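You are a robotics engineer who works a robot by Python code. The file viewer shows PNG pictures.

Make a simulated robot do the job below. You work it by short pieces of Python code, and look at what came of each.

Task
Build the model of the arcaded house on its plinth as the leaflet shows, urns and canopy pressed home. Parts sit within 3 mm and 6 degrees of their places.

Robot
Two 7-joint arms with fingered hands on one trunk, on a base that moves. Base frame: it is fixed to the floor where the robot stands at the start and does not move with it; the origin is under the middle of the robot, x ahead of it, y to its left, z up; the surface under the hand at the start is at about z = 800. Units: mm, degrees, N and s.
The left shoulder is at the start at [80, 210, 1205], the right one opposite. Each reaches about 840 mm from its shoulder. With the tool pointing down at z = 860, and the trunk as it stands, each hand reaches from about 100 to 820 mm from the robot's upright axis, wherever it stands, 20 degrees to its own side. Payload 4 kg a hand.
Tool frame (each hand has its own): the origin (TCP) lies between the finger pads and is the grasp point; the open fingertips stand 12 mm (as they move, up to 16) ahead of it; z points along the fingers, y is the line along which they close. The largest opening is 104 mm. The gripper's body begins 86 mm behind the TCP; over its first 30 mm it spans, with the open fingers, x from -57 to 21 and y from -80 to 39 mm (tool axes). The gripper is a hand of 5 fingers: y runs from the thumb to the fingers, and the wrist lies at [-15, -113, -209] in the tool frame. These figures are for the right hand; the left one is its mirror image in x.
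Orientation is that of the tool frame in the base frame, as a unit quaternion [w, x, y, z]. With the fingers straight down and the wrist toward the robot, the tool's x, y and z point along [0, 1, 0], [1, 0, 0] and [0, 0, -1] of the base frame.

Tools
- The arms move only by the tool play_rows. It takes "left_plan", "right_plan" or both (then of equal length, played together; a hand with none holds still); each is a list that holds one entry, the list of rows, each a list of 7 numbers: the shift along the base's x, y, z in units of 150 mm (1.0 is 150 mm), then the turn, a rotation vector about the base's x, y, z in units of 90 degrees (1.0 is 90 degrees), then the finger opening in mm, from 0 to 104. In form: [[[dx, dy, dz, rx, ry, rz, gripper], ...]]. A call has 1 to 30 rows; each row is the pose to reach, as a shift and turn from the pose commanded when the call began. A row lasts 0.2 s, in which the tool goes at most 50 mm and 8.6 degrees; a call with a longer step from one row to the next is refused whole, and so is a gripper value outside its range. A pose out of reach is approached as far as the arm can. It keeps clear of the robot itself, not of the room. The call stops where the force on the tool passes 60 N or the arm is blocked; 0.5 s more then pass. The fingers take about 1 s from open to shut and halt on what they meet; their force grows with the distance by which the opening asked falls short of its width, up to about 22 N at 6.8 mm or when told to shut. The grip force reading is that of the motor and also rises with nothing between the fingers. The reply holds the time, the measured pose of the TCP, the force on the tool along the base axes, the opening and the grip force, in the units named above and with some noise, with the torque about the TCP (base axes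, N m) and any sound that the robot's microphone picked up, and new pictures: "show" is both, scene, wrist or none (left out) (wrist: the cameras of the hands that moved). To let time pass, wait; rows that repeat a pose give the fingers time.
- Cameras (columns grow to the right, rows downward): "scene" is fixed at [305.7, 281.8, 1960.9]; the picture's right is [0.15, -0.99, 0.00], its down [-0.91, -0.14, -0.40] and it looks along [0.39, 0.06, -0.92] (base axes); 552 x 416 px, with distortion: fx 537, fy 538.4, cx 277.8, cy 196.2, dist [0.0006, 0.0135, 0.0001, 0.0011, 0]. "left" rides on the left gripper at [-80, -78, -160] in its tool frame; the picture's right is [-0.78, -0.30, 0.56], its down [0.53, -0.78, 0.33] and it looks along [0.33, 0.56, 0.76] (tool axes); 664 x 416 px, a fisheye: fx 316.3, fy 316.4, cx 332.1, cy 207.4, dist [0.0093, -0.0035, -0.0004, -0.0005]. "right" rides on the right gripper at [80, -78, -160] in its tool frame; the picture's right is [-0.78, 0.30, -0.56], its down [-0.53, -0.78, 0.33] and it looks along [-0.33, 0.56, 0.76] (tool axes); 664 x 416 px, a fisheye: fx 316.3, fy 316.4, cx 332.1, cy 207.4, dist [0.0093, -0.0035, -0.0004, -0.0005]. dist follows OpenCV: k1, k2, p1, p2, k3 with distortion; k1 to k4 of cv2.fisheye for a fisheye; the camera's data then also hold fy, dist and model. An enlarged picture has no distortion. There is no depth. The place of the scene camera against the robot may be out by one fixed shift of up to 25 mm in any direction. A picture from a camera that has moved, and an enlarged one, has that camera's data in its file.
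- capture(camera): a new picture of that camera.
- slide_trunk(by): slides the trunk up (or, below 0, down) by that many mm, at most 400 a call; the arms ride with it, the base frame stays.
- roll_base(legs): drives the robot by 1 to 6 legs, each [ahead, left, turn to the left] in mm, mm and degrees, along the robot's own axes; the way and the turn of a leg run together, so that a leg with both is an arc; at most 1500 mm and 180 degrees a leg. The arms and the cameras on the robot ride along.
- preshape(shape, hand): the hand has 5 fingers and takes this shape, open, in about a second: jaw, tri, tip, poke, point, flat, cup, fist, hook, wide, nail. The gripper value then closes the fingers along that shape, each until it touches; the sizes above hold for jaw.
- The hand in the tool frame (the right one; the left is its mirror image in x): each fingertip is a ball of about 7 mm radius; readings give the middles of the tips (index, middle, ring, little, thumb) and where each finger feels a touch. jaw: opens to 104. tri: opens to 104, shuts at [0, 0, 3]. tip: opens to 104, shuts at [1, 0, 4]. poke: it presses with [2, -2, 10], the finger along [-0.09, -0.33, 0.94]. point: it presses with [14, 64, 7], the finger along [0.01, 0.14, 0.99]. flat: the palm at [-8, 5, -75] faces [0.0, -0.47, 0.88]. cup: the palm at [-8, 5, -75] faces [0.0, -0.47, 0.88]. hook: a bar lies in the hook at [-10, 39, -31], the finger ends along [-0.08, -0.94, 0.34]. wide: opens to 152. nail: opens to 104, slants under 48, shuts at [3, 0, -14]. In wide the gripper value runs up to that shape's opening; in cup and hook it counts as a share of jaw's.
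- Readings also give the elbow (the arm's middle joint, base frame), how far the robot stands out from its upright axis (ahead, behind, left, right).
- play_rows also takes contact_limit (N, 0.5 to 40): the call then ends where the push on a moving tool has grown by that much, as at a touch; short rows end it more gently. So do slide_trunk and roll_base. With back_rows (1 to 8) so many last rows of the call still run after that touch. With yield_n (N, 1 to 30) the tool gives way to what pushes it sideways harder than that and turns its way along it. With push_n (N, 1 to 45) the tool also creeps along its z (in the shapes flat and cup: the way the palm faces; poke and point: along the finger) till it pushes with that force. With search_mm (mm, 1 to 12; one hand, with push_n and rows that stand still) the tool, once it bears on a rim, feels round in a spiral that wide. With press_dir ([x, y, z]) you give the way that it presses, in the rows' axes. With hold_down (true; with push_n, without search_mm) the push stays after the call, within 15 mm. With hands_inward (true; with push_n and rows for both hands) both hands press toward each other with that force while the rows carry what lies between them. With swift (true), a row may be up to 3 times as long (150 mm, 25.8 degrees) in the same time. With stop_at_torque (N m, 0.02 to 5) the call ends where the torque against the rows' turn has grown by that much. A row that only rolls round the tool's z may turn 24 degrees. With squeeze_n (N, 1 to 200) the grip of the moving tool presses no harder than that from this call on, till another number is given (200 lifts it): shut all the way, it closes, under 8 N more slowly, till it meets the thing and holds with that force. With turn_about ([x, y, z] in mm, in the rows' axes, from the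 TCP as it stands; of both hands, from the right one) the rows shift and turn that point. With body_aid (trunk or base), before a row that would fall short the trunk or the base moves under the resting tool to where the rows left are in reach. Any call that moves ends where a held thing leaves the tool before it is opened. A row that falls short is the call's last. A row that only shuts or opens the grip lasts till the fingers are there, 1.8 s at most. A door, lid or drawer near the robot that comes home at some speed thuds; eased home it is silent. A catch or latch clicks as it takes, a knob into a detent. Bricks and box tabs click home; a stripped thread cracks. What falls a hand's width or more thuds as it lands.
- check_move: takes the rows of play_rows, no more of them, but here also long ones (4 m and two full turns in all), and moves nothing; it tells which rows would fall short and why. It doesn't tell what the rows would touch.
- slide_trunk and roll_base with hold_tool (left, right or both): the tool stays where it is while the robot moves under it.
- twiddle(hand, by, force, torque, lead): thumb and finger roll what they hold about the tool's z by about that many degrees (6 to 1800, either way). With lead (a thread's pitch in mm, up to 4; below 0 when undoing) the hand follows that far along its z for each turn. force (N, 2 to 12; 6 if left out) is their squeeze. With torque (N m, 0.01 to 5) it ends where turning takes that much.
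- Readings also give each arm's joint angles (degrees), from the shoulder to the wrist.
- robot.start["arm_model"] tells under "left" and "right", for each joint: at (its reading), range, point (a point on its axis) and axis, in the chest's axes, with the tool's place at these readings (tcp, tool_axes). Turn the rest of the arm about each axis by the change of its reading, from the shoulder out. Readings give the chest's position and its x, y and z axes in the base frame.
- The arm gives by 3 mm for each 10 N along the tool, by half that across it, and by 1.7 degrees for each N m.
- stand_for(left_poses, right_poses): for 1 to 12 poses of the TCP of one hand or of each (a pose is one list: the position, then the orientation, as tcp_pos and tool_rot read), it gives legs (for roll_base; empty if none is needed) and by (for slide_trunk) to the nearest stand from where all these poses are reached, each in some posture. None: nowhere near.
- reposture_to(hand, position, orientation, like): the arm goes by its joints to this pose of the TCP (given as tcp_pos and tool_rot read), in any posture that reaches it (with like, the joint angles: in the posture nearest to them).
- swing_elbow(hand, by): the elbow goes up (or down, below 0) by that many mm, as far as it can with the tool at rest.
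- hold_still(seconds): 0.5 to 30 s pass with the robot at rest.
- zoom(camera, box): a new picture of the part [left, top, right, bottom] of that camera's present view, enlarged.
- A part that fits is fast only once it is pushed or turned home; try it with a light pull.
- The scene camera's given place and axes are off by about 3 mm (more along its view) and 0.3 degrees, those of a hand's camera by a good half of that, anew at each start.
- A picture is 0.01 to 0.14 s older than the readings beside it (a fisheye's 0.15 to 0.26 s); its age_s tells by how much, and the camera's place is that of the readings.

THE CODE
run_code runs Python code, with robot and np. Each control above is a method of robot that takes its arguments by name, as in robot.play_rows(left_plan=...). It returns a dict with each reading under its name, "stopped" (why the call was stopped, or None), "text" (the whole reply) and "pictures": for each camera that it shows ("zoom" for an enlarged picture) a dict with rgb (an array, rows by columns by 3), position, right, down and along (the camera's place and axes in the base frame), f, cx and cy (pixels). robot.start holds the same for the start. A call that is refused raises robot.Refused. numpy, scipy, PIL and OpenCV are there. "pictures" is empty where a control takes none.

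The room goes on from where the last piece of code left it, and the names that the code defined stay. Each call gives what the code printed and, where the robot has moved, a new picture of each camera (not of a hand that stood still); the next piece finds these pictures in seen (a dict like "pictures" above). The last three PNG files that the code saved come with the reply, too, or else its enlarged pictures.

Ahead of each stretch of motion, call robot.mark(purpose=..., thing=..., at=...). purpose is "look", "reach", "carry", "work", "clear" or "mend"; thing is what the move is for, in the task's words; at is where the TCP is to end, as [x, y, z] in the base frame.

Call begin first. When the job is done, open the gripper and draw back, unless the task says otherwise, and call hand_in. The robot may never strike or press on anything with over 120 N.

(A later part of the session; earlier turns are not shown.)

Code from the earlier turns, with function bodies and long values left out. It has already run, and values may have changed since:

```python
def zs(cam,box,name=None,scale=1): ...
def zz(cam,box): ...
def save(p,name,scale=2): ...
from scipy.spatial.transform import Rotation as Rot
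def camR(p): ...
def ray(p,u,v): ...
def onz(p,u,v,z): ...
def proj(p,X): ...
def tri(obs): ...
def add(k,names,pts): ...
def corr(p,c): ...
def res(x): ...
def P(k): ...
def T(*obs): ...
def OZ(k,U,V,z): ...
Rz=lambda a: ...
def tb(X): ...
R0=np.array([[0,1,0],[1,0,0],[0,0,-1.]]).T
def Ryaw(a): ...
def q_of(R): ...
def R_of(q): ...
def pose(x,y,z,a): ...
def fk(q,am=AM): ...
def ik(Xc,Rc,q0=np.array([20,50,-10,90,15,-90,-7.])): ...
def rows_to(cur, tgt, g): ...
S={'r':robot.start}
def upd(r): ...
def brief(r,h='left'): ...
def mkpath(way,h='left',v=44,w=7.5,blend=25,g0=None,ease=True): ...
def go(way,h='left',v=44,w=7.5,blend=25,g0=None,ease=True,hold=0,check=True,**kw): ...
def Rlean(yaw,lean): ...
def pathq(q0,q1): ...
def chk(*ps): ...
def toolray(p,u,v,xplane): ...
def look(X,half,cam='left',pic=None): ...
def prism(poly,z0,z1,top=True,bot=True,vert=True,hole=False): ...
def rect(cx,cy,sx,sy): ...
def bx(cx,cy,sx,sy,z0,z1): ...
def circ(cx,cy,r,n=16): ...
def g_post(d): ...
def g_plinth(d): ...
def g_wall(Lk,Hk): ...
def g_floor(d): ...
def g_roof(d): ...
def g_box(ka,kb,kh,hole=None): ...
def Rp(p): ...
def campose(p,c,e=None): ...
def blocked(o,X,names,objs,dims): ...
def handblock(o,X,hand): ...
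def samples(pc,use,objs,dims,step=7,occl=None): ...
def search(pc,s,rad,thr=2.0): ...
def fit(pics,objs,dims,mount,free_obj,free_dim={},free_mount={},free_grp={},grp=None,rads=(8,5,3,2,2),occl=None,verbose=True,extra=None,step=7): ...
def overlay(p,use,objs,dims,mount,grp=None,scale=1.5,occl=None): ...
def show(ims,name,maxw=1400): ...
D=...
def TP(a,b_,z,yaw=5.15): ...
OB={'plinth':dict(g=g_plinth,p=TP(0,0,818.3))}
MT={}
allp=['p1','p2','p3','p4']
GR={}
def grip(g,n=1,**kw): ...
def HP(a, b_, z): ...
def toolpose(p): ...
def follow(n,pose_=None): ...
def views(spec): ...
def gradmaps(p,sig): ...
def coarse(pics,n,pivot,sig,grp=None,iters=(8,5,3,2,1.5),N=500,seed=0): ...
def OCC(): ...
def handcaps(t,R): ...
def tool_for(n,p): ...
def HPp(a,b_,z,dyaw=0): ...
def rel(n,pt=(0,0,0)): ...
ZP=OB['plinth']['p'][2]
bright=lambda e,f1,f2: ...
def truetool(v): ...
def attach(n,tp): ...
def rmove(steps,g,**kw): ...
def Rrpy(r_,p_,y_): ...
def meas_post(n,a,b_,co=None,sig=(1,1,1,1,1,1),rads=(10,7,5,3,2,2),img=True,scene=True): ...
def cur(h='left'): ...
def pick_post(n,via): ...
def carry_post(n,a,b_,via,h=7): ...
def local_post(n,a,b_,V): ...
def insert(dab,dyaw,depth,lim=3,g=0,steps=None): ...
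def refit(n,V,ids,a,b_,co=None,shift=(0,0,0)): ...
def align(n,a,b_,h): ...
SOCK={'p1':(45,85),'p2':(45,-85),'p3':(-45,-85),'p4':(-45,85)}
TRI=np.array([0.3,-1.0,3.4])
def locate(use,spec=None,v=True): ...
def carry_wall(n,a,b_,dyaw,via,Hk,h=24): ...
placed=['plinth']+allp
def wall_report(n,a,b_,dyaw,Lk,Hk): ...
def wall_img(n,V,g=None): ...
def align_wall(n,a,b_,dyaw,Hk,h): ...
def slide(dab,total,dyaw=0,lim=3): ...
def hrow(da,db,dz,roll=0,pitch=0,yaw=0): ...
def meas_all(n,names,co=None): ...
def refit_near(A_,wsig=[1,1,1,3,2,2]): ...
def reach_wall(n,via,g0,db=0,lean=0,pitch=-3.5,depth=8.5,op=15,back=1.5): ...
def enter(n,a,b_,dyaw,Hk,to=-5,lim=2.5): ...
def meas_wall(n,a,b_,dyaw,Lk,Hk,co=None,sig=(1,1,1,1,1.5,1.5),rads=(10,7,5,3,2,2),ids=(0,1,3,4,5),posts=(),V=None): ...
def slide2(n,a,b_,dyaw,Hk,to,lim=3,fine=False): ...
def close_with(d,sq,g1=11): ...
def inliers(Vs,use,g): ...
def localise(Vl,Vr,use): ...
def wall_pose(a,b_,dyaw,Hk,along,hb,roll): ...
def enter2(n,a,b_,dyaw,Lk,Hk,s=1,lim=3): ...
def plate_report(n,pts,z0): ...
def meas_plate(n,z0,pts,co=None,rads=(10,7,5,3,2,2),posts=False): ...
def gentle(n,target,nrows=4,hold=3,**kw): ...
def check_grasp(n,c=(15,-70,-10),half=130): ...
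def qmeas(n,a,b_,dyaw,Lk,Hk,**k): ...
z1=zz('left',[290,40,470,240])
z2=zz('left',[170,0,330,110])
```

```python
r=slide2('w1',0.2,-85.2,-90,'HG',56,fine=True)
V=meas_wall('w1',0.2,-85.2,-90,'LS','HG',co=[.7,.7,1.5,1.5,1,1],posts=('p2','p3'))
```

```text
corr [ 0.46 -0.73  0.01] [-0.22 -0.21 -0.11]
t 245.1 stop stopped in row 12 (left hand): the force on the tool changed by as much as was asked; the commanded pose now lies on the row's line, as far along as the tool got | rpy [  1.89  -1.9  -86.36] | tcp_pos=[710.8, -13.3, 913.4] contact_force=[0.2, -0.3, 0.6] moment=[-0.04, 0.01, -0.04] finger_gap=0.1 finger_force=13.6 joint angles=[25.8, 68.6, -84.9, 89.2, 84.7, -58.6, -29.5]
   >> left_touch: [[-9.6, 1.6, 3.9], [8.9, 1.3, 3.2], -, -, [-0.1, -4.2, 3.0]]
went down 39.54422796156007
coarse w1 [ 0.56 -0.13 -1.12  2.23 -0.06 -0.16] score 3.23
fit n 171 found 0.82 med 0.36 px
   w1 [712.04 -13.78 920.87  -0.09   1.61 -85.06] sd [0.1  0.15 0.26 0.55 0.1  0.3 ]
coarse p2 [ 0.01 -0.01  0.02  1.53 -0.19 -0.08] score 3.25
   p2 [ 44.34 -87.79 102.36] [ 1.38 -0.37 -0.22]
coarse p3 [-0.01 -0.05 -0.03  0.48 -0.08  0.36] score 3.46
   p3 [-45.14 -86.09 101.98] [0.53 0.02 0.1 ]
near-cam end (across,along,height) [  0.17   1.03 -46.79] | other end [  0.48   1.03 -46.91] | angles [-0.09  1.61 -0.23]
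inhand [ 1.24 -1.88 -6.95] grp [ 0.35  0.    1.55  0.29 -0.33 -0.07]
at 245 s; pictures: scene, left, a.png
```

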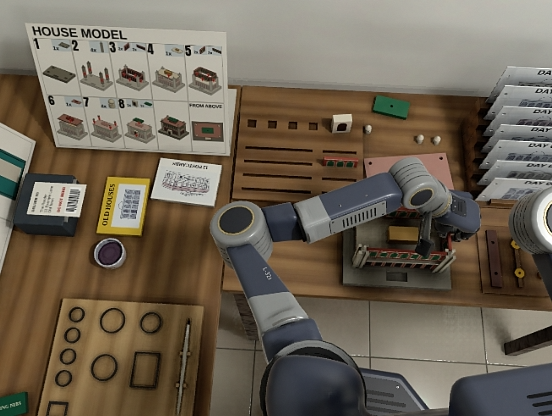

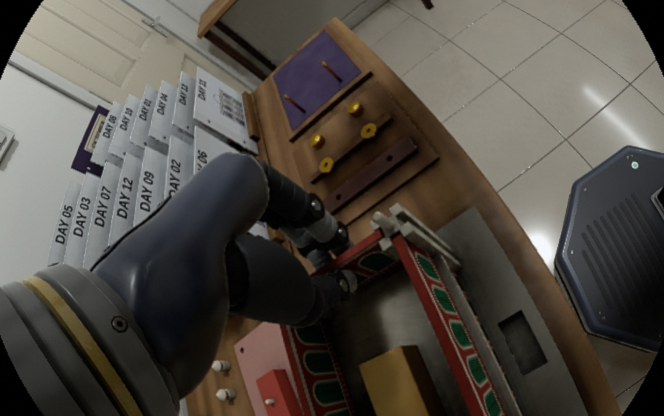

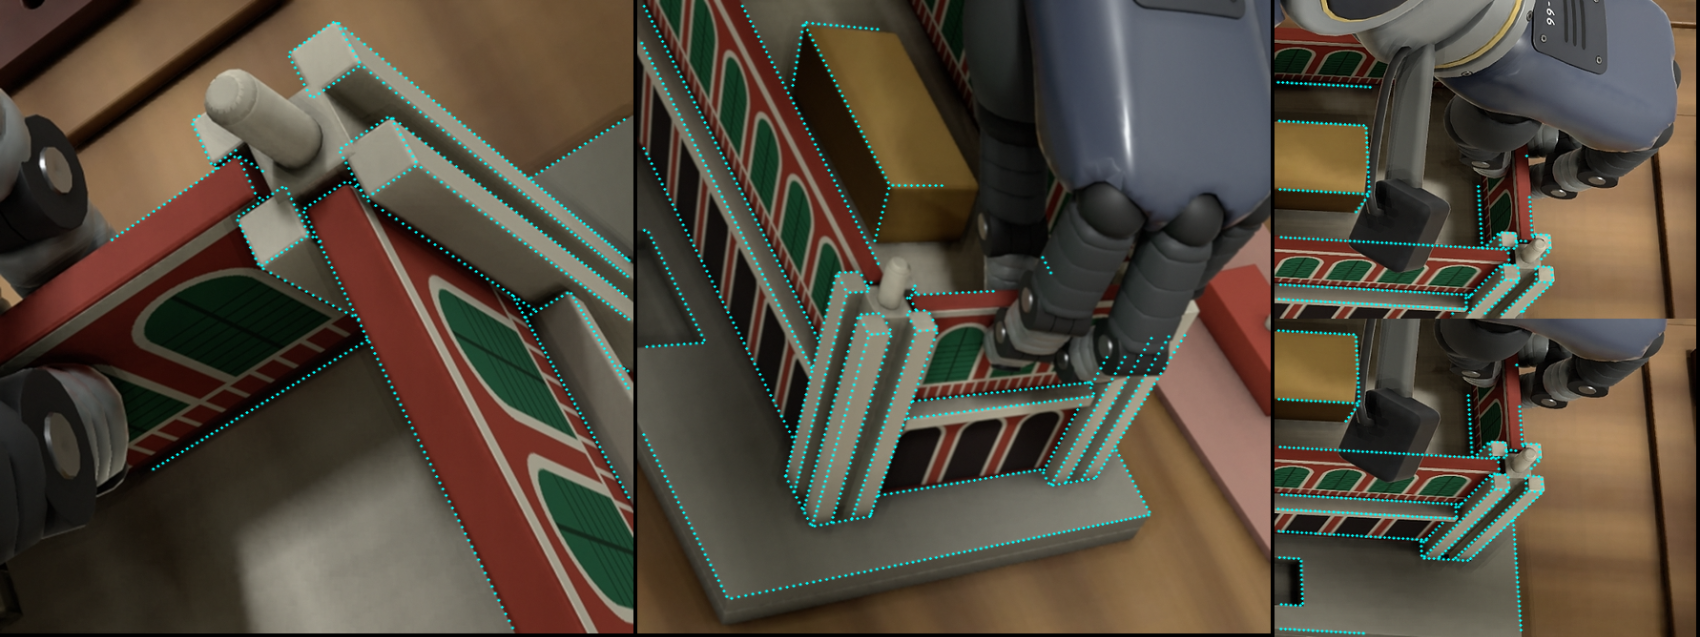

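```python
robot.mark(purpose='clear',thing='right green wall',at=[711,-12,970])
grip(17)
OB['w1']['p'][:]=HPp(0.2,-85.2,ZP+56+D['HG'],-90); placed.append('w1')
for pn in allp: OB[pn]['p'][:]=HPp(*SOCK[pn],ZP-10+D['pL'])
t,R=cur()
r=reach_wall('w3',via=[(t+[0,0,30],R,17),(t+[1,2,64],R,19),(np.array([800,95,985.]),Rrpy(0,-3,-35),19),(np.array([875,205,945.]),None,19)],g0=17,pitch=-3,depth=10,op=19,back=0)
X=check_grasp('w3',c=(15,-40,-10))
```

```text
t 246.6 stop None | rpy [  1.89  -1.89 -86.48] | tcp_pos=[710.5, -13.3, 913.0] contact_force=[0.1, 0.3, 0.1] moment=[-0.01, 0.04, -0.01] finger_gap=14.5 finger_force=0.1 joint angles=[25.8, 68.5, -85.0, 89.2, 84.6, -58.5, -29.5]
   tips [-8.5, 15.9, 3.8] [0.0, -16.2, 3.3]
t 251.1 stop None | rpy [-0.05 -2.84  5.19] | tcp_pos=[884.5, 214.4, 841.5] contact_force=[-0.2, 0.5, 0.2] moment=[0.0, 0.0, 0.01] finger_gap=15.6 finger_force=0.0 joint angles=[38.7, 64.1, -90.7, 76.9, 32.4, -57.4, 56.2]
fit n 41 found 1.00 med 0.31 px
   w3 [883.1  214.92 850.06   0.     0.     5.1 ] sd [0.22 0.2  0.3  0.26]
pinch rel. to wall top centre [  1.38   0.24 -12.96] grp [-1.25  0.16  0.04  0.16  0.21  0.27]
at 251 s; pictures: scene, left, a.png
```

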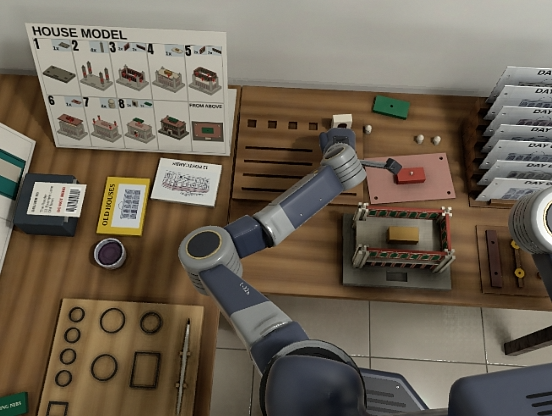

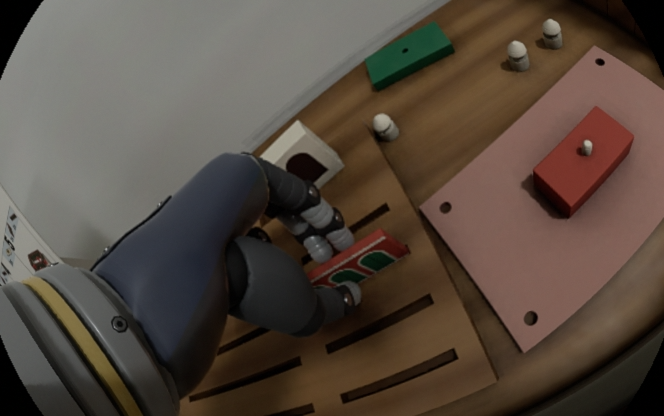

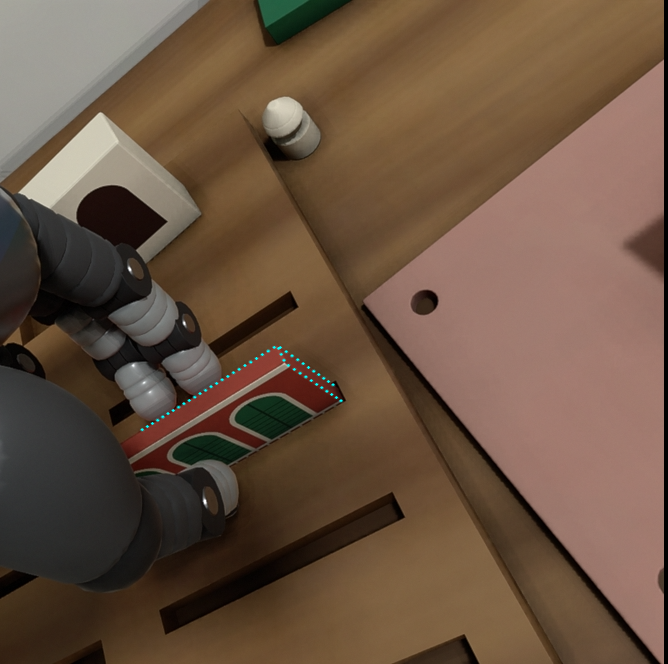

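```python
VU,tp=views([('left',[993,157,812],26),('left',[984,30,812],26),('left',[986,-9.5,812],26),('left',[1068,104,808],55),('left',OB['roof']['p'][:3],170),('left',OB['roof']['p'][:3]+[0,0,25],35),('left',[940,190,830],130)])
localise([VU[4],VU[6]],[],['roof','porch','w3'])
print(GR[VU[0]['grp']])
show([v['rgb'] for v in VU[:3]],'a.png',1800); show([VU[3]['rgb'],overlay(VU[4],['roof','porch'],OB,D,MT,GR,scale=1),VU[5]['rgb']],'b.png',1900)
```

```text
[-0.82  0.02 -0.38  0.06  0.06  0.16]
at 251 s; pictures: a.png, b.png
```

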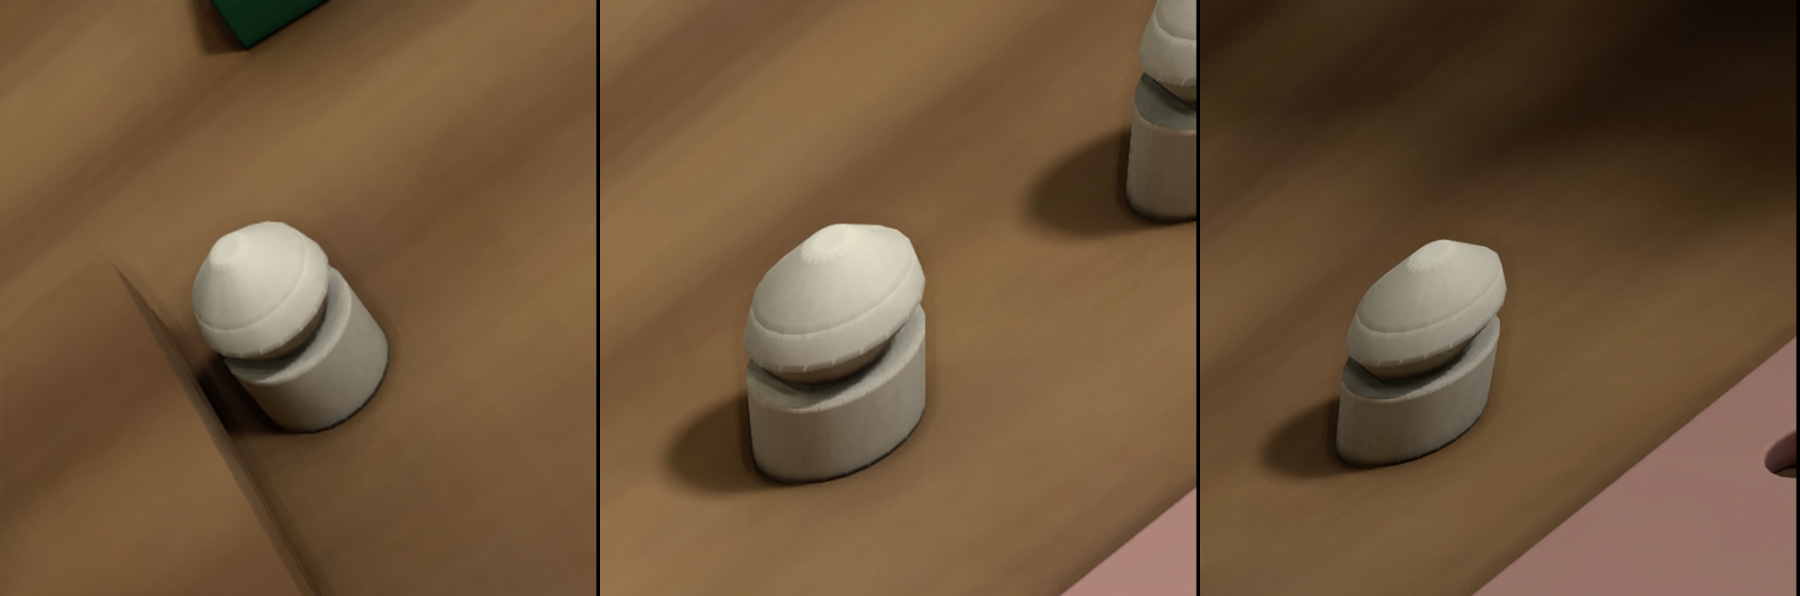

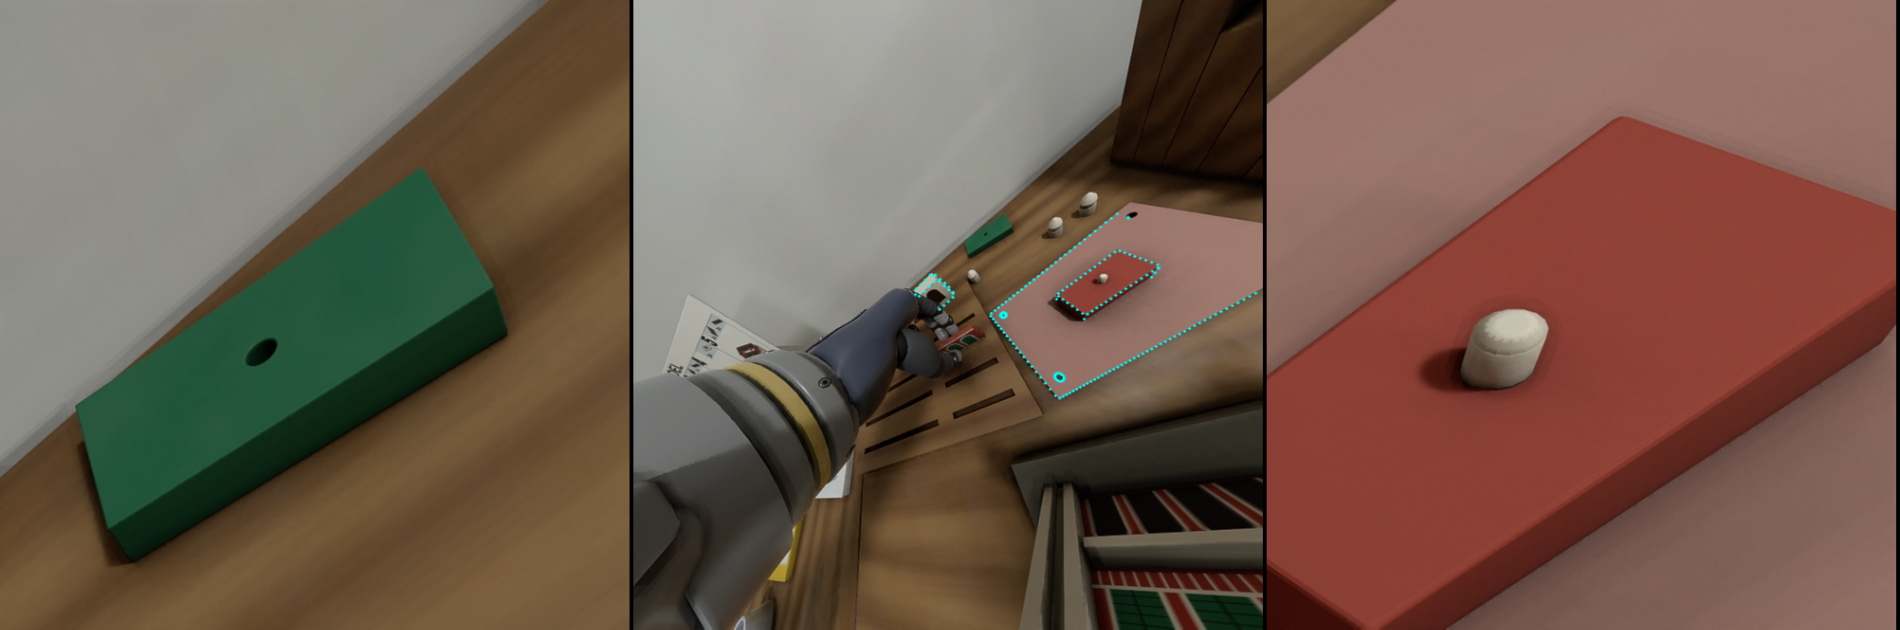

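```python
r=close_with((-1,0,0),13)
r=carry_wall('w3',0.1,85.3,-90,[(np.array([865,210,985.]),.25),(np.array([770,180,998.]),.75)],'HG',h=22)
V=meas_wall('w3',0.1,85.3,-90,'LS','HG',co=[1.5,1,1,1.5,3,2])
```

```text
t 253.0 stop None | rpy [-0.13 -2.91  5.19] | tcp_pos=[883.3, 215.3, 842.7] contact_force=[1.0, -0.2, -0.5] moment=[-0.01, 0.01, 0.04] finger_gap=1.8 finger_force=12.6 joint angles=[38.9, 64.1, -90.7, 77.2, 32.3, -57.7, 56.3]
   >> left_touch: [[-10.7, 2.4, 4.6], [7.5, 2.6, 3.2], -, -, [-0.1, -3.3, 3.4]]
t 256.9 stop None | rpy [  0.09  -3.1  -84.96] | tcp_pos=[695.7, 157.6, 983.3] contact_force=[0.6, -0.1, 0.8] moment=[0.0, -0.04, 0.01] finger_gap=1.5 finger_force=12.8 joint angles=[54.6, 71.4, -76.5, 99.2, 100.9, -76.4, -44.6]
   >> left_touch: [[-8.6, 0.8, 4.6], [8.7, 3.2, 2.6], -, -, [-1.0, -3.8, 2.4]]
coarse w3 [-0.12  0.81  0.43 -0.15 -0.86 -4.49] score 3.35
fit n 419 found 0.94 med 0.42 px
   w3 [695.09 156.54 992.03   0.85  -0.57 -90.  ] sd [0.05 0.07 0.08 0.09 0.06 0.1 ]
near-cam end (across,along,height) [-2.09  0.47 23.71] | other end [ 5.    0.14 24.88] | angles [ 0.85 -0.57 -5.17]
inhand [-0.83 -1.73 -9.17] grp [-0.74 -0.74  2.91  0.23  0.04 -0.08]
at 257 s; pictures: scene, left, a.png
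```

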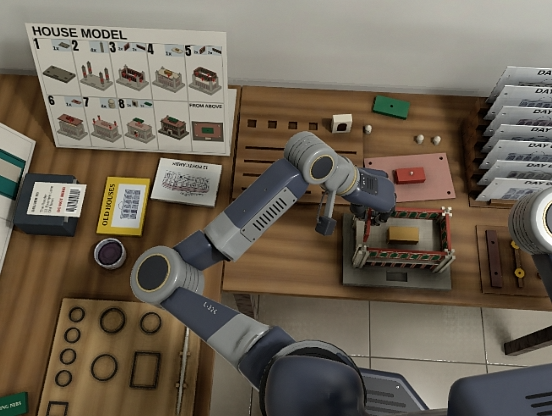

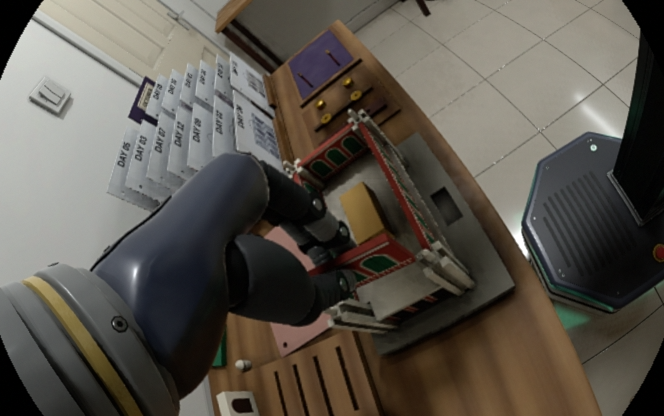

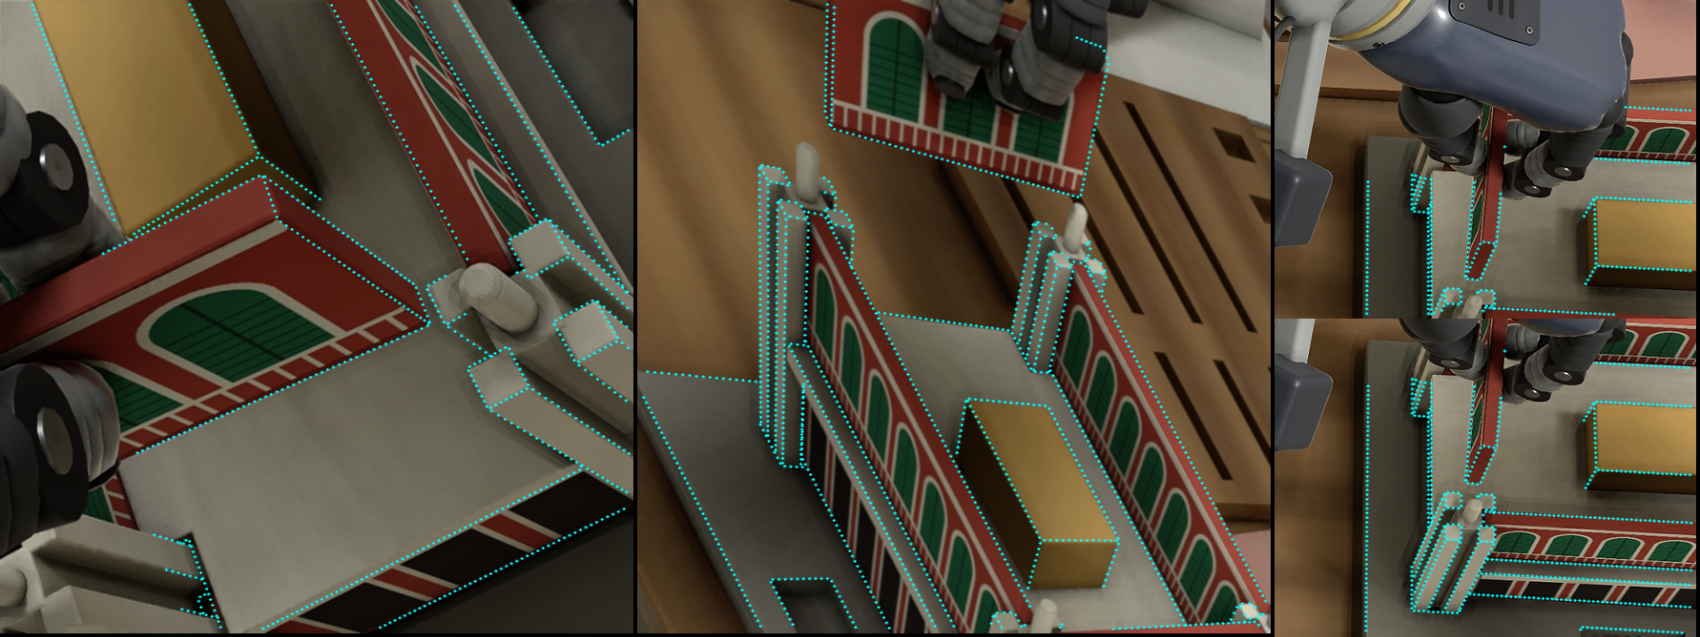

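```python
r=align_wall('w3',0.1,85.3,-90,'HG',4)
V=meas_wall('w3',0.1,85.3,-90,'LS','HG',co=[.7,.5,.5,.7,1,2],posts=('p1','p4'))
```

```text
t 258.6 stop None | rpy [ -0.8   -2.46 -79.54] | tcp_pos=[695.9, 157.4, 961.5] contact_force=[0.6, 0.5, -0.4] moment=[-0.01, 0.0, 0.05] finger_gap=1.9 finger_force=12.9 joint angles=[56.5, 69.8, -80.2, 101.0, 96.7, -72.3, -39.9]
   >> left_touch: [[-8.6, 0.8, 4.1], [8.7, 3.7, 2.3], -, -, [-0.2, -3.9, 3.7]]
coarse w3 [-0.47  0.34  0.92 -0.04  1.16 -0.99] score 2.69
fit n 406 found 0.94 med 0.39 px
   w3 [694.05 156.94 970.23  -0.5   -0.37 -84.67] sd [0.05 0.06 0.08 0.11 0.06 0.09]
coarse p1 [-0.03 -0.14  0.04  0.51 -0.59  1.17] score 2.92
   p1 [ 43.96  84.48 102.63] [-0.09 -0.33  1.44]
coarse p4 [-0.02 -0.02  0.04  0.14 -0.37  0.55] score 3.04
   p4 [-45.63  84.69 102.44] [ 0.29 -0.16  0.92]
near-cam end (across,along,height) [ 0.85 -1.72  2.83] | other end [ 0.64 -1.72  2.15] | angles [-0.5  -0.37  0.16]
inhand [ -1.31  -2.93 -11.41] grp [ 0.97 -1.07  3.56  0.35 -0.12 -0.14]
at 259 s; pictures: scene, left, a.png
```

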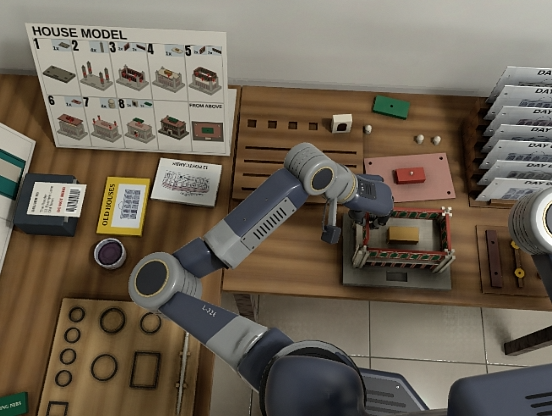

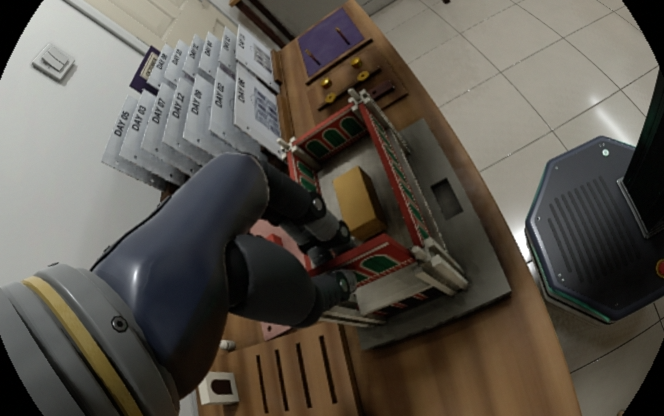

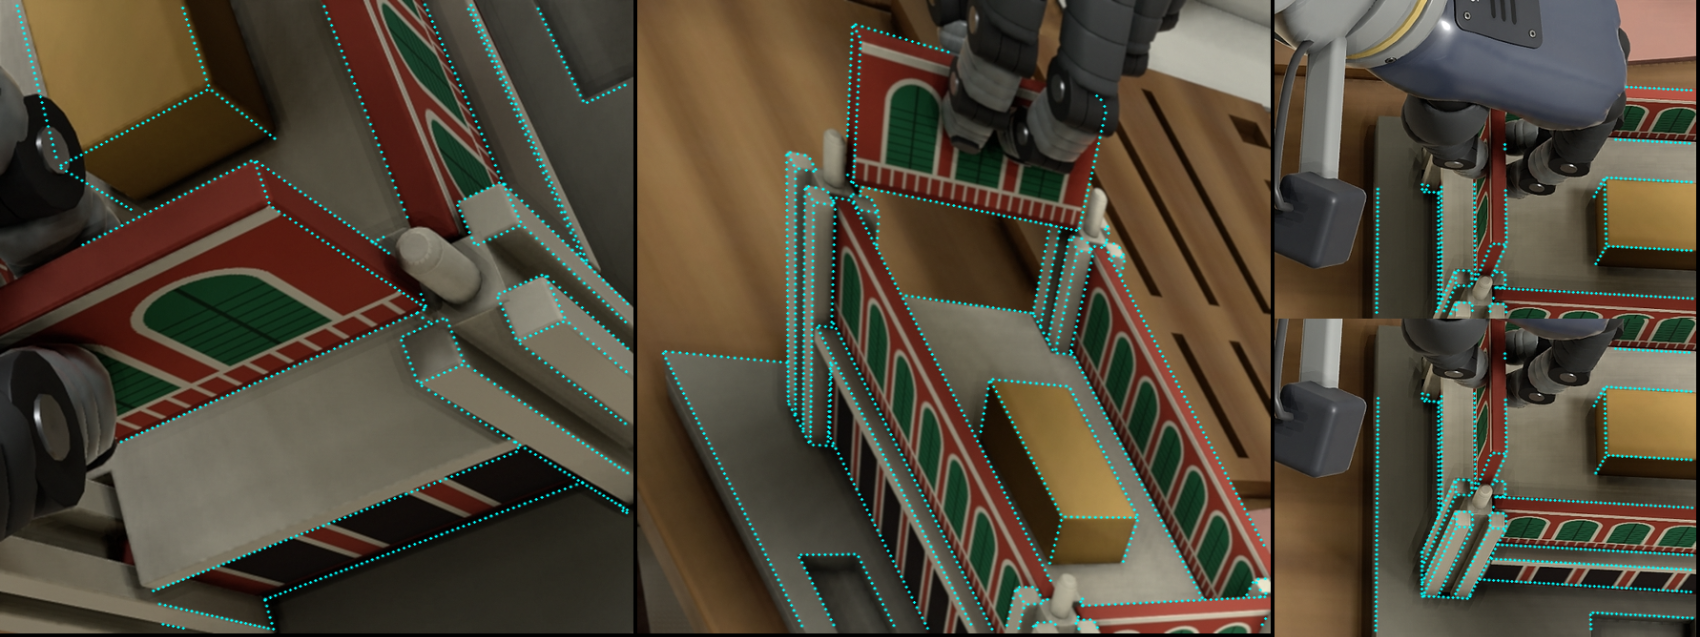

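```python
r=enter2('w3',-0.6,84.8,-90,'LS','HG')
V=meas_wall('w3',-0.6,84.8,-90,'LS','HG',co=[.7,.7,.7,1.5,1,1],posts=('p1','p4'))
```

```text
t 261.2 stop None | rpy [ -0.18  -2.06 -80.01] | tcp_pos=[695.9, 157.9, 954.7] contact_force=[-0.7, 0.3, 0.7] moment=[0.0, -0.01, -0.03] finger_gap=2.0 finger_force=12.8 joint angles=[56.4, 68.9, -80.9, 100.9, 95.3, -72.0, -40.6]
   >> left_touch: [[-8.2, 0.1, 3.8], [7.7, 1.1, 2.8], -, -, [-1.2, -4.0, 3.1]]
coarse w3 [ 0.54 -0.27 -1.33 -0.99 -1.86  0.99] score 3.00
fit n 404 found 0.96 med 0.31 px
   w3 [694.82 157.98 962.13   2.47  -1.1  -83.66] sd [0.05 0.06 0.09 0.11 0.06 0.1 ]
coarse p1 [ 0.09  0.04 -0.02 -0.05  0.2  -0.45] score 3.26
   p1 [ 45.45  85.32 102.38] [-0.11  0.23 -0.56]
coarse p4 [-0.03 -0.04  0.01  0.06 -0.23  0.41] score 3.29
   p4 [-45.41  84.75 102.04] [ 0.29 -0.13  1.04]
near-cam end (across,along,height) [ 0.65  2.26 -7.26] | other end [-1.02  2.17 -3.86] | angles [ 2.47 -1.1   1.17]
inhand [-1.01 -2.76 -9.62] grp [ 0.79 -1.35  1.62  0.21 -0.21 -0.08]
at 261 s; pictures: scene, left, a.png
```

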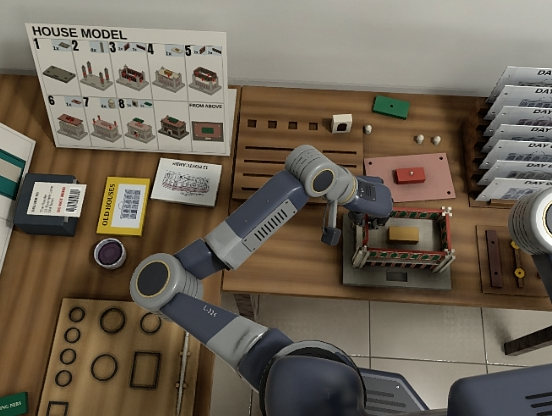

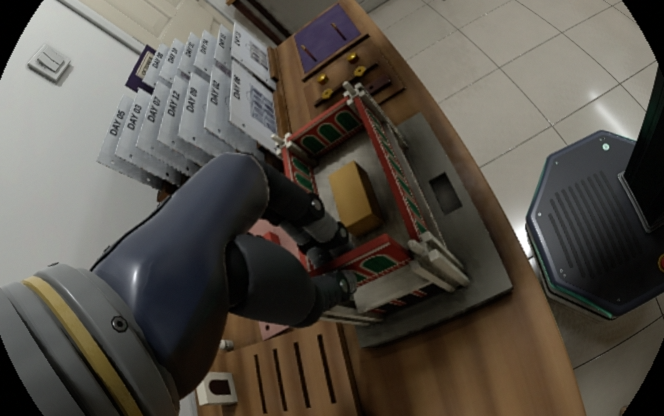

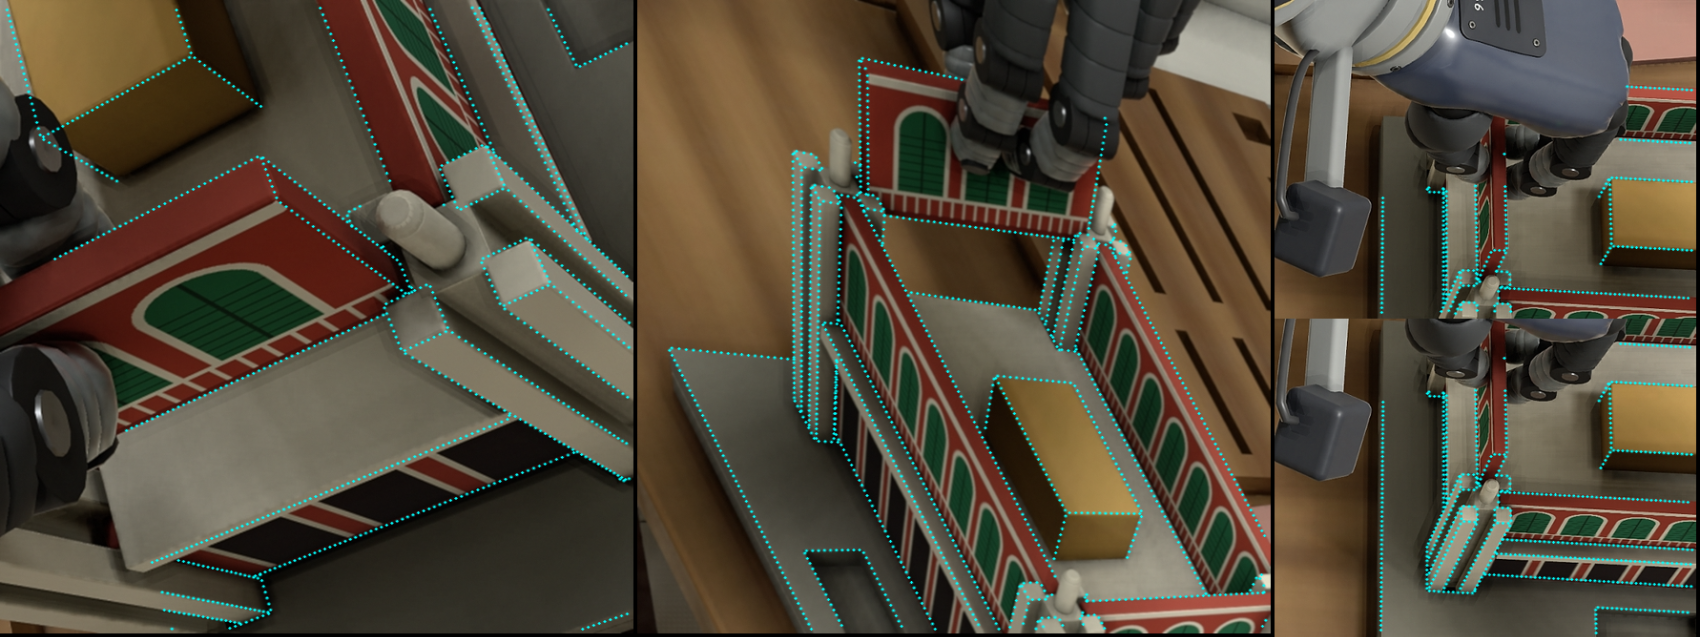

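```python
r=slide2('w3',0.0,85.1,-90,'HG',56,fine=True)
V=meas_wall('w3',0.0,85.1,-90,'LS','HG',co=[.7,.7,1.5,1.5,1,1],posts=('p1','p4'))
```

```text
corr [-0.06 -0.56 -0.05] [ 0.84  2.57 -1.19]
t 264.3 stop stopped in row 12 (left hand): the force on the tool changed by as much as was asked; the commanded pose now lies on the row's line, as far along as the tool got | rpy [ -2.5   -1.07 -80.92] | tcp_pos=[696.2, 156.5, 913.2] contact_force=[0.3, 0.3, 0.4] moment=[-0.01, 0.0, -0.03] finger_gap=1.9 finger_force=12.5 joint angles=[55.5, 65.4, -85.1, 96.9, 93.6, -70.7, -44.4]
   >> left_touch: [[-7.6, 1.0, 3.4], [9.3, 2.1, 2.8], -, -, [-0.1, -4.0, 2.5]]
went down 39.42808688712398
coarse w3 [-0.16 -0.38 -0.98  0.02  0.33 -0.1 ] score 3.85
fit n 198 found 0.74 med 0.26 px
   w3 [695.   157.04 920.59  -0.21   1.33 -85.02] sd [0.07 0.13 0.24 0.52 0.11 0.29]
coarse p1 [-0.    0.01 -0.01 -0.04  0.06 -0.65] score 2.21
   p1 [ 44.87  85.34 102.39] [-0.16 -0.05 -0.99]
coarse p4 [ 0.07  0.07 -0.07 -0.48 -0.15  0.12] score 3.23
   p4 [-44.98  85.62 101.7 ] [-0.11 -0.01  0.39]
near-cam end (across,along,height) [ -0.94  -0.44 -46.99] | other end [ -0.68  -0.44 -47.28] | angles [-0.21  1.33 -0.19]
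inhand [-1.33 -2.51 -8.88] grp [ 1.58 -0.95  1.39  0.34 -0.11 -0.08]
at 264 s; pictures: scene, left, a.png
```

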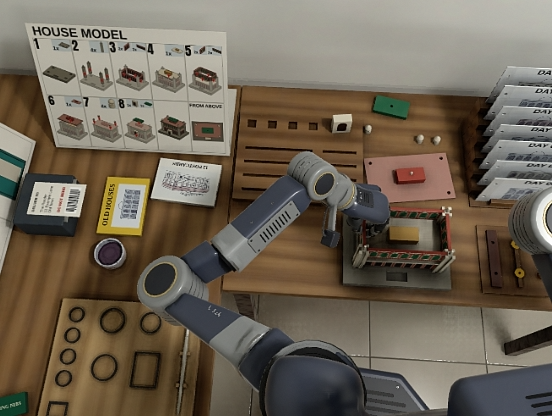

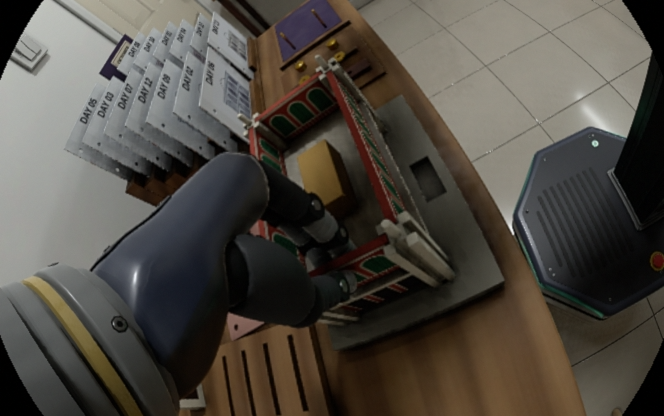

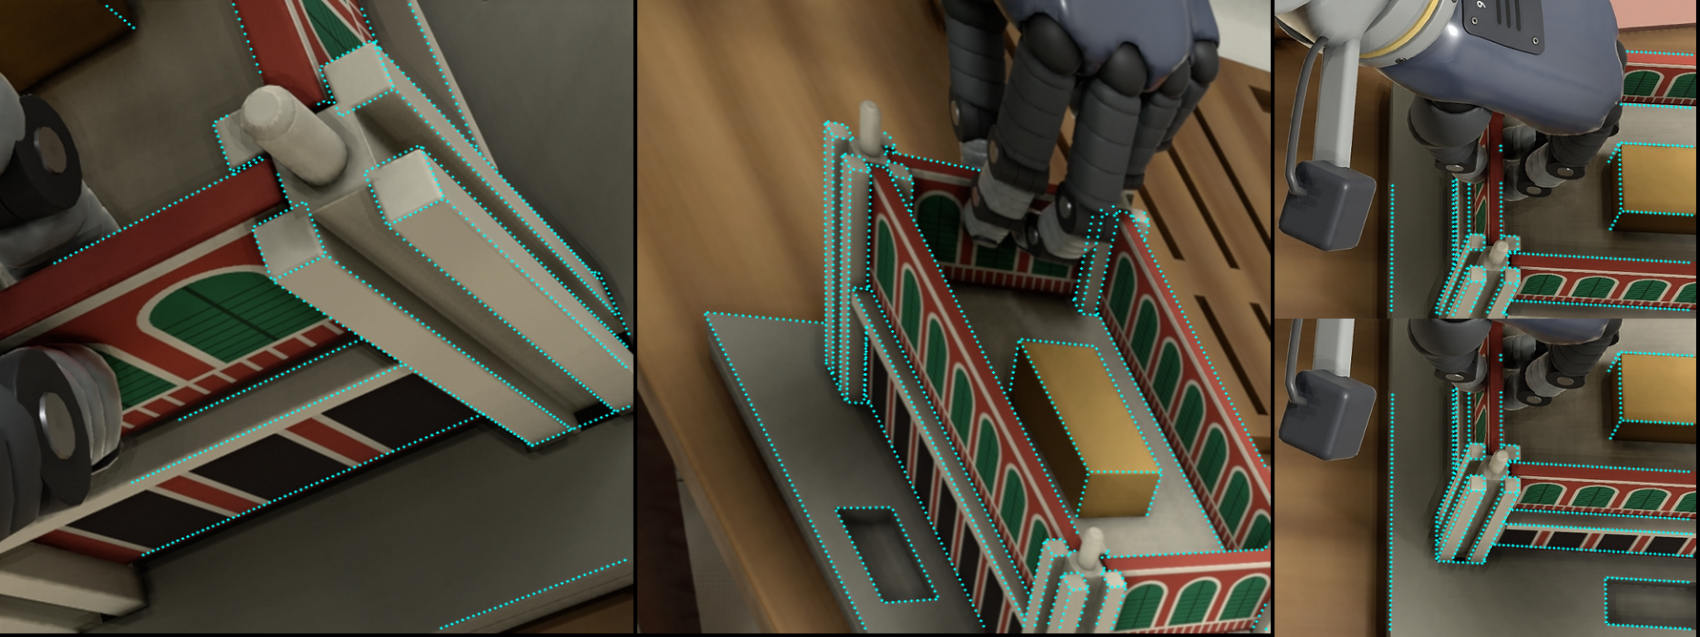

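```python
def plate_report(n,pts,z0):
    for x,y in pts:
        X,e=rel(n,[x,y,-6]); print('   hole',(x,y),X-[x,y,z0])
    print('   centre',rel(n,[0,0,-6])[0]-[0,0,z0],'angles',e)
robot.mark(purpose='clear',thing='left green wall',at=[696,156,975])
grip(17)
OB['w3']['p'][:]=HPp(0.0,85.1,ZP+56+D['HG'],-90); placed.append('w3')
for pn in allp: OB[pn]['p'][:]=HPp(*SOCK[pn],ZP-10+D['pL'])
t,R=cur(); p=OB['roof']['p']; Rg=Rz(p[5])@Rot.from_euler('y',-2.5,degrees=True).as_matrix()@R0
tg=p[:3]+[0,0,11.8]-Rg@TRI; print(tg)
robot.mark(purpose='reach',thing='roof',at=list(tg))
r=go([(t+[0,0,30],R,17),(t+[1,0,64],R,22),(np.array([810,110,985.]),Rrpy(0,-2.5,-30),40),(tg+[-4,2,115],Rg,48),(tg+[0,0,50],Rg,48),(tg+[0,0,22],Rg,48),(tg,Rg,48)],g0=17,blend=16,v=38,hold=2)
print(r['left_fingertips'])
V,tp=views([('left',p[:3]+[10,-50,10],120),('left',HP(45,0,870),140),('left',[980,60,815],110)])
localise(V,[],placed+['porch'])
print(GR[V[0]['grp']])
fit([(v,['roof']) for v in V],OB,D,MT,{'roof':[2,2,.2,0,0,1]},grp=GR,rads=(12,8,4,2))
t,R=S['tp']; print('pinch rel roof',Rz(-p[5])@(t+R@TRI-p[:3])); t,R=cur(); print('pinch rel roof (reading)',Rz(-p[5])@(t+R@TRI-p[:3]))
show([overlay(v,['roof']+placed+['porch'],OB,D,MT,GR,scale=1) for v in V],'a.png',1900)
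```

```text
t 265.8 stop None | rpy [ -2.5   -1.07 -80.92] | tcp_pos=[696.2, 156.4, 913.1] contact_force=[-0.1, 0.7, -0.5] moment=[-0.01, 0.01, 0.0] finger_gap=16.0 finger_force=0.2 joint angles=[55.5, 65.4, -85.1, 96.9, 93.6, -70.7, -44.4]
   tips [-7.5, 14.9, 4.3] [0.4, -17.2, 2.3]
[880.58  49.52 820.54]
t 270.5 stop None | rpy [ 0.23 -2.31 12.59] | tcp_pos=[878.3, 48.9, 819.4] contact_force=[0.0, 0.5, -0.4] moment=[0.0, 0.01, 0.04] finger_gap=46.2 finger_force=0.0 joint angles=[7.3, 66.0, -90.8, 62.4, 28.8, -68.6, 81.8]
[[-9.3, 30.9, 3.1], [8.4, 30.5, 3.8], [24.6, -7.4, -54.4], [36.0, -7.5, -62.3], [-0.1, -32.1, 3.3]]
[0.13 2.21 1.77 0.06 0.08 0.03]
fit n 418 found 0.97 med 0.98 px
   roof [878.54  51.24 803.59   0.     0.    12.78] sd [0.06 0.04 0.12 0.04]
pinch rel roof [-2.1  -1.65  9.37]
pinch rel roof (reading) [-2.1  -1.65  9.37]
at 270 s; pictures: scene, left, a.png
```

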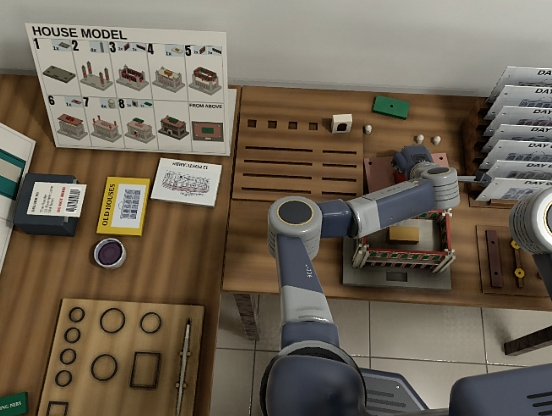

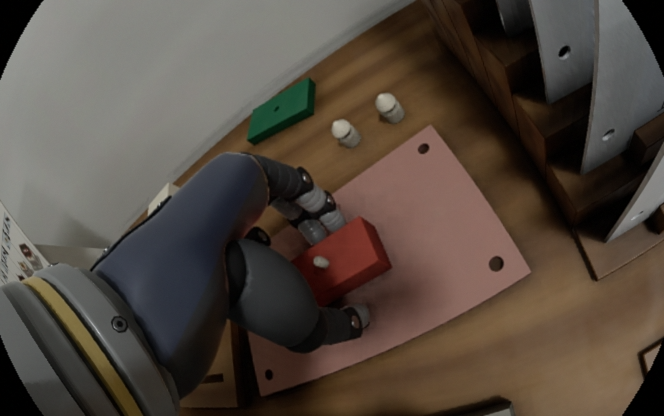

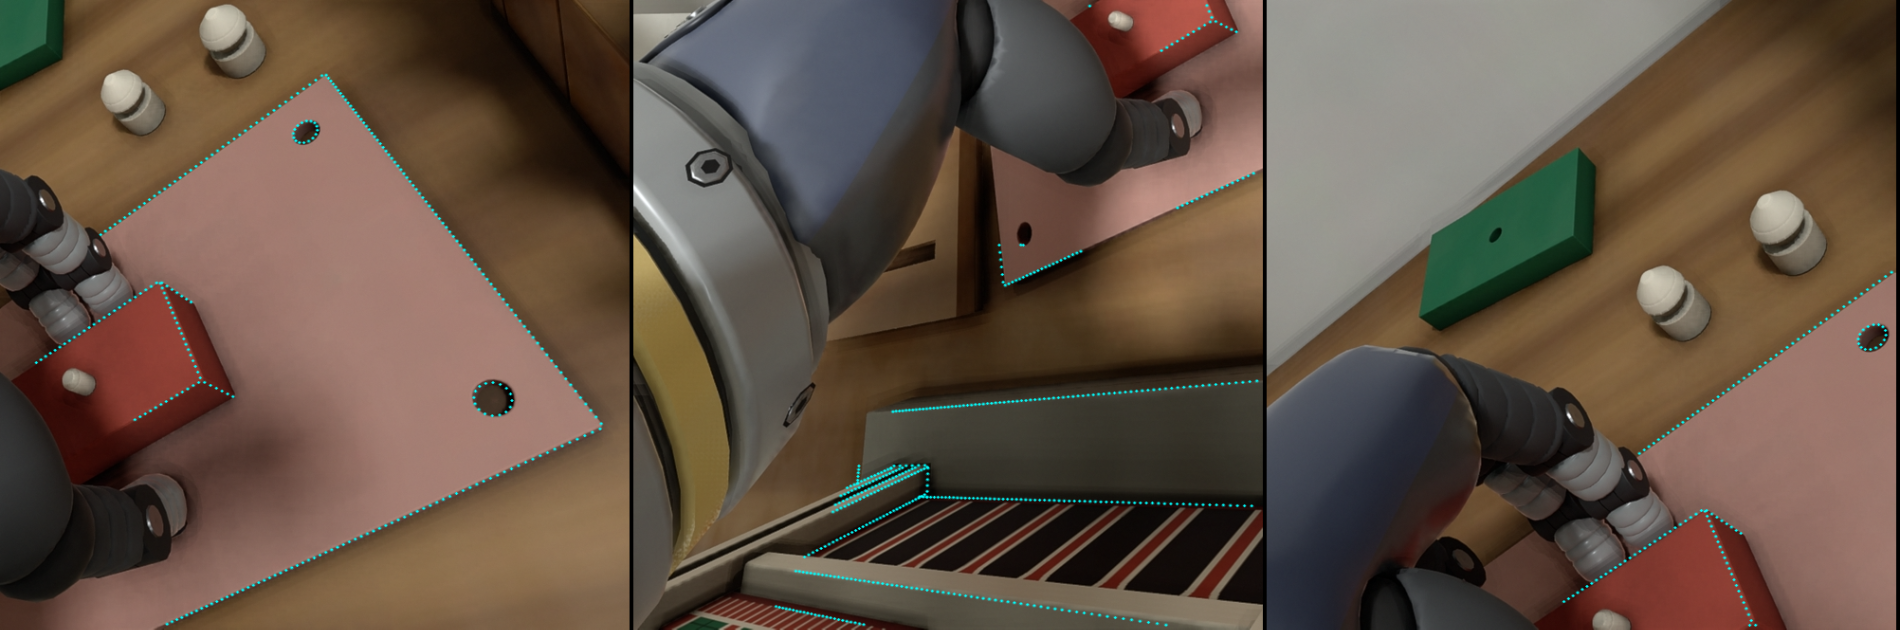

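```python
VR=V
r=close_with((1.8,1.6,1.0),16,g1=38)
print(r['left_fingertips'])
n='roof'; t,R=cur()
# the roof stays where it lay; its pose against the tool comes from the picture just fitted
V,tp=views([('left',OB[n]['p'][:3]+[10,-50,10],120),('left',HP(45,0,870),140)])
GR[V[0]['grp']]=GR[VR[0]['grp']].copy()
fit([(v,['roof']) for v in V],OB,D,MT,{'roof':[2,2,1,1,1,1]},grp=GR,rads=(12,8,4,2))
attach(n,truetool(V[0])); print(OB[n]['inhand'][0])
td,Rd=tool_for(n,HPp(0,0,ZP+119.5+6+14))
print(td,t)
```

```text
t 272.5 stop None | rpy [ 0.24 -2.31 12.5 ] | tcp_pos=[879.6, 50.1, 821.2] contact_force=[-0.4, -0.5, 0.4] moment=[-0.01, -0.03, -0.01] finger_gap=25.5 finger_force=16.1 joint angles=[7.7, 66.1, -90.7, 62.5, 28.9, -68.5, 81.3]
   >> left_touch: [[-8.3, 15.3, 4.2], [8.4, 15.0, 4.6], -, -, [-0.5, -17.1, 3.5]]
[[-8.5, 20.0, 3.3], [8.5, 20.1, 4.0], [25.3, -6.1, -62.8], [35.8, -7.2, -69.0], [0.5, -22.0, 2.3]]
fit n 332 found 0.98 med 0.09 px
   roof [877.33  50.8  804.36   0.18  -0.1   12.87] sd [0.05 0.04 0.13 0.12 0.12 0.04]
[-0.68 -2.65 15.28]
[704.93  73.42 974.6 ] [880.05  50.66 822.  ]
at 272 s; pictures: scene, left, 1284_zoom.png, 1286_zoom.png
```

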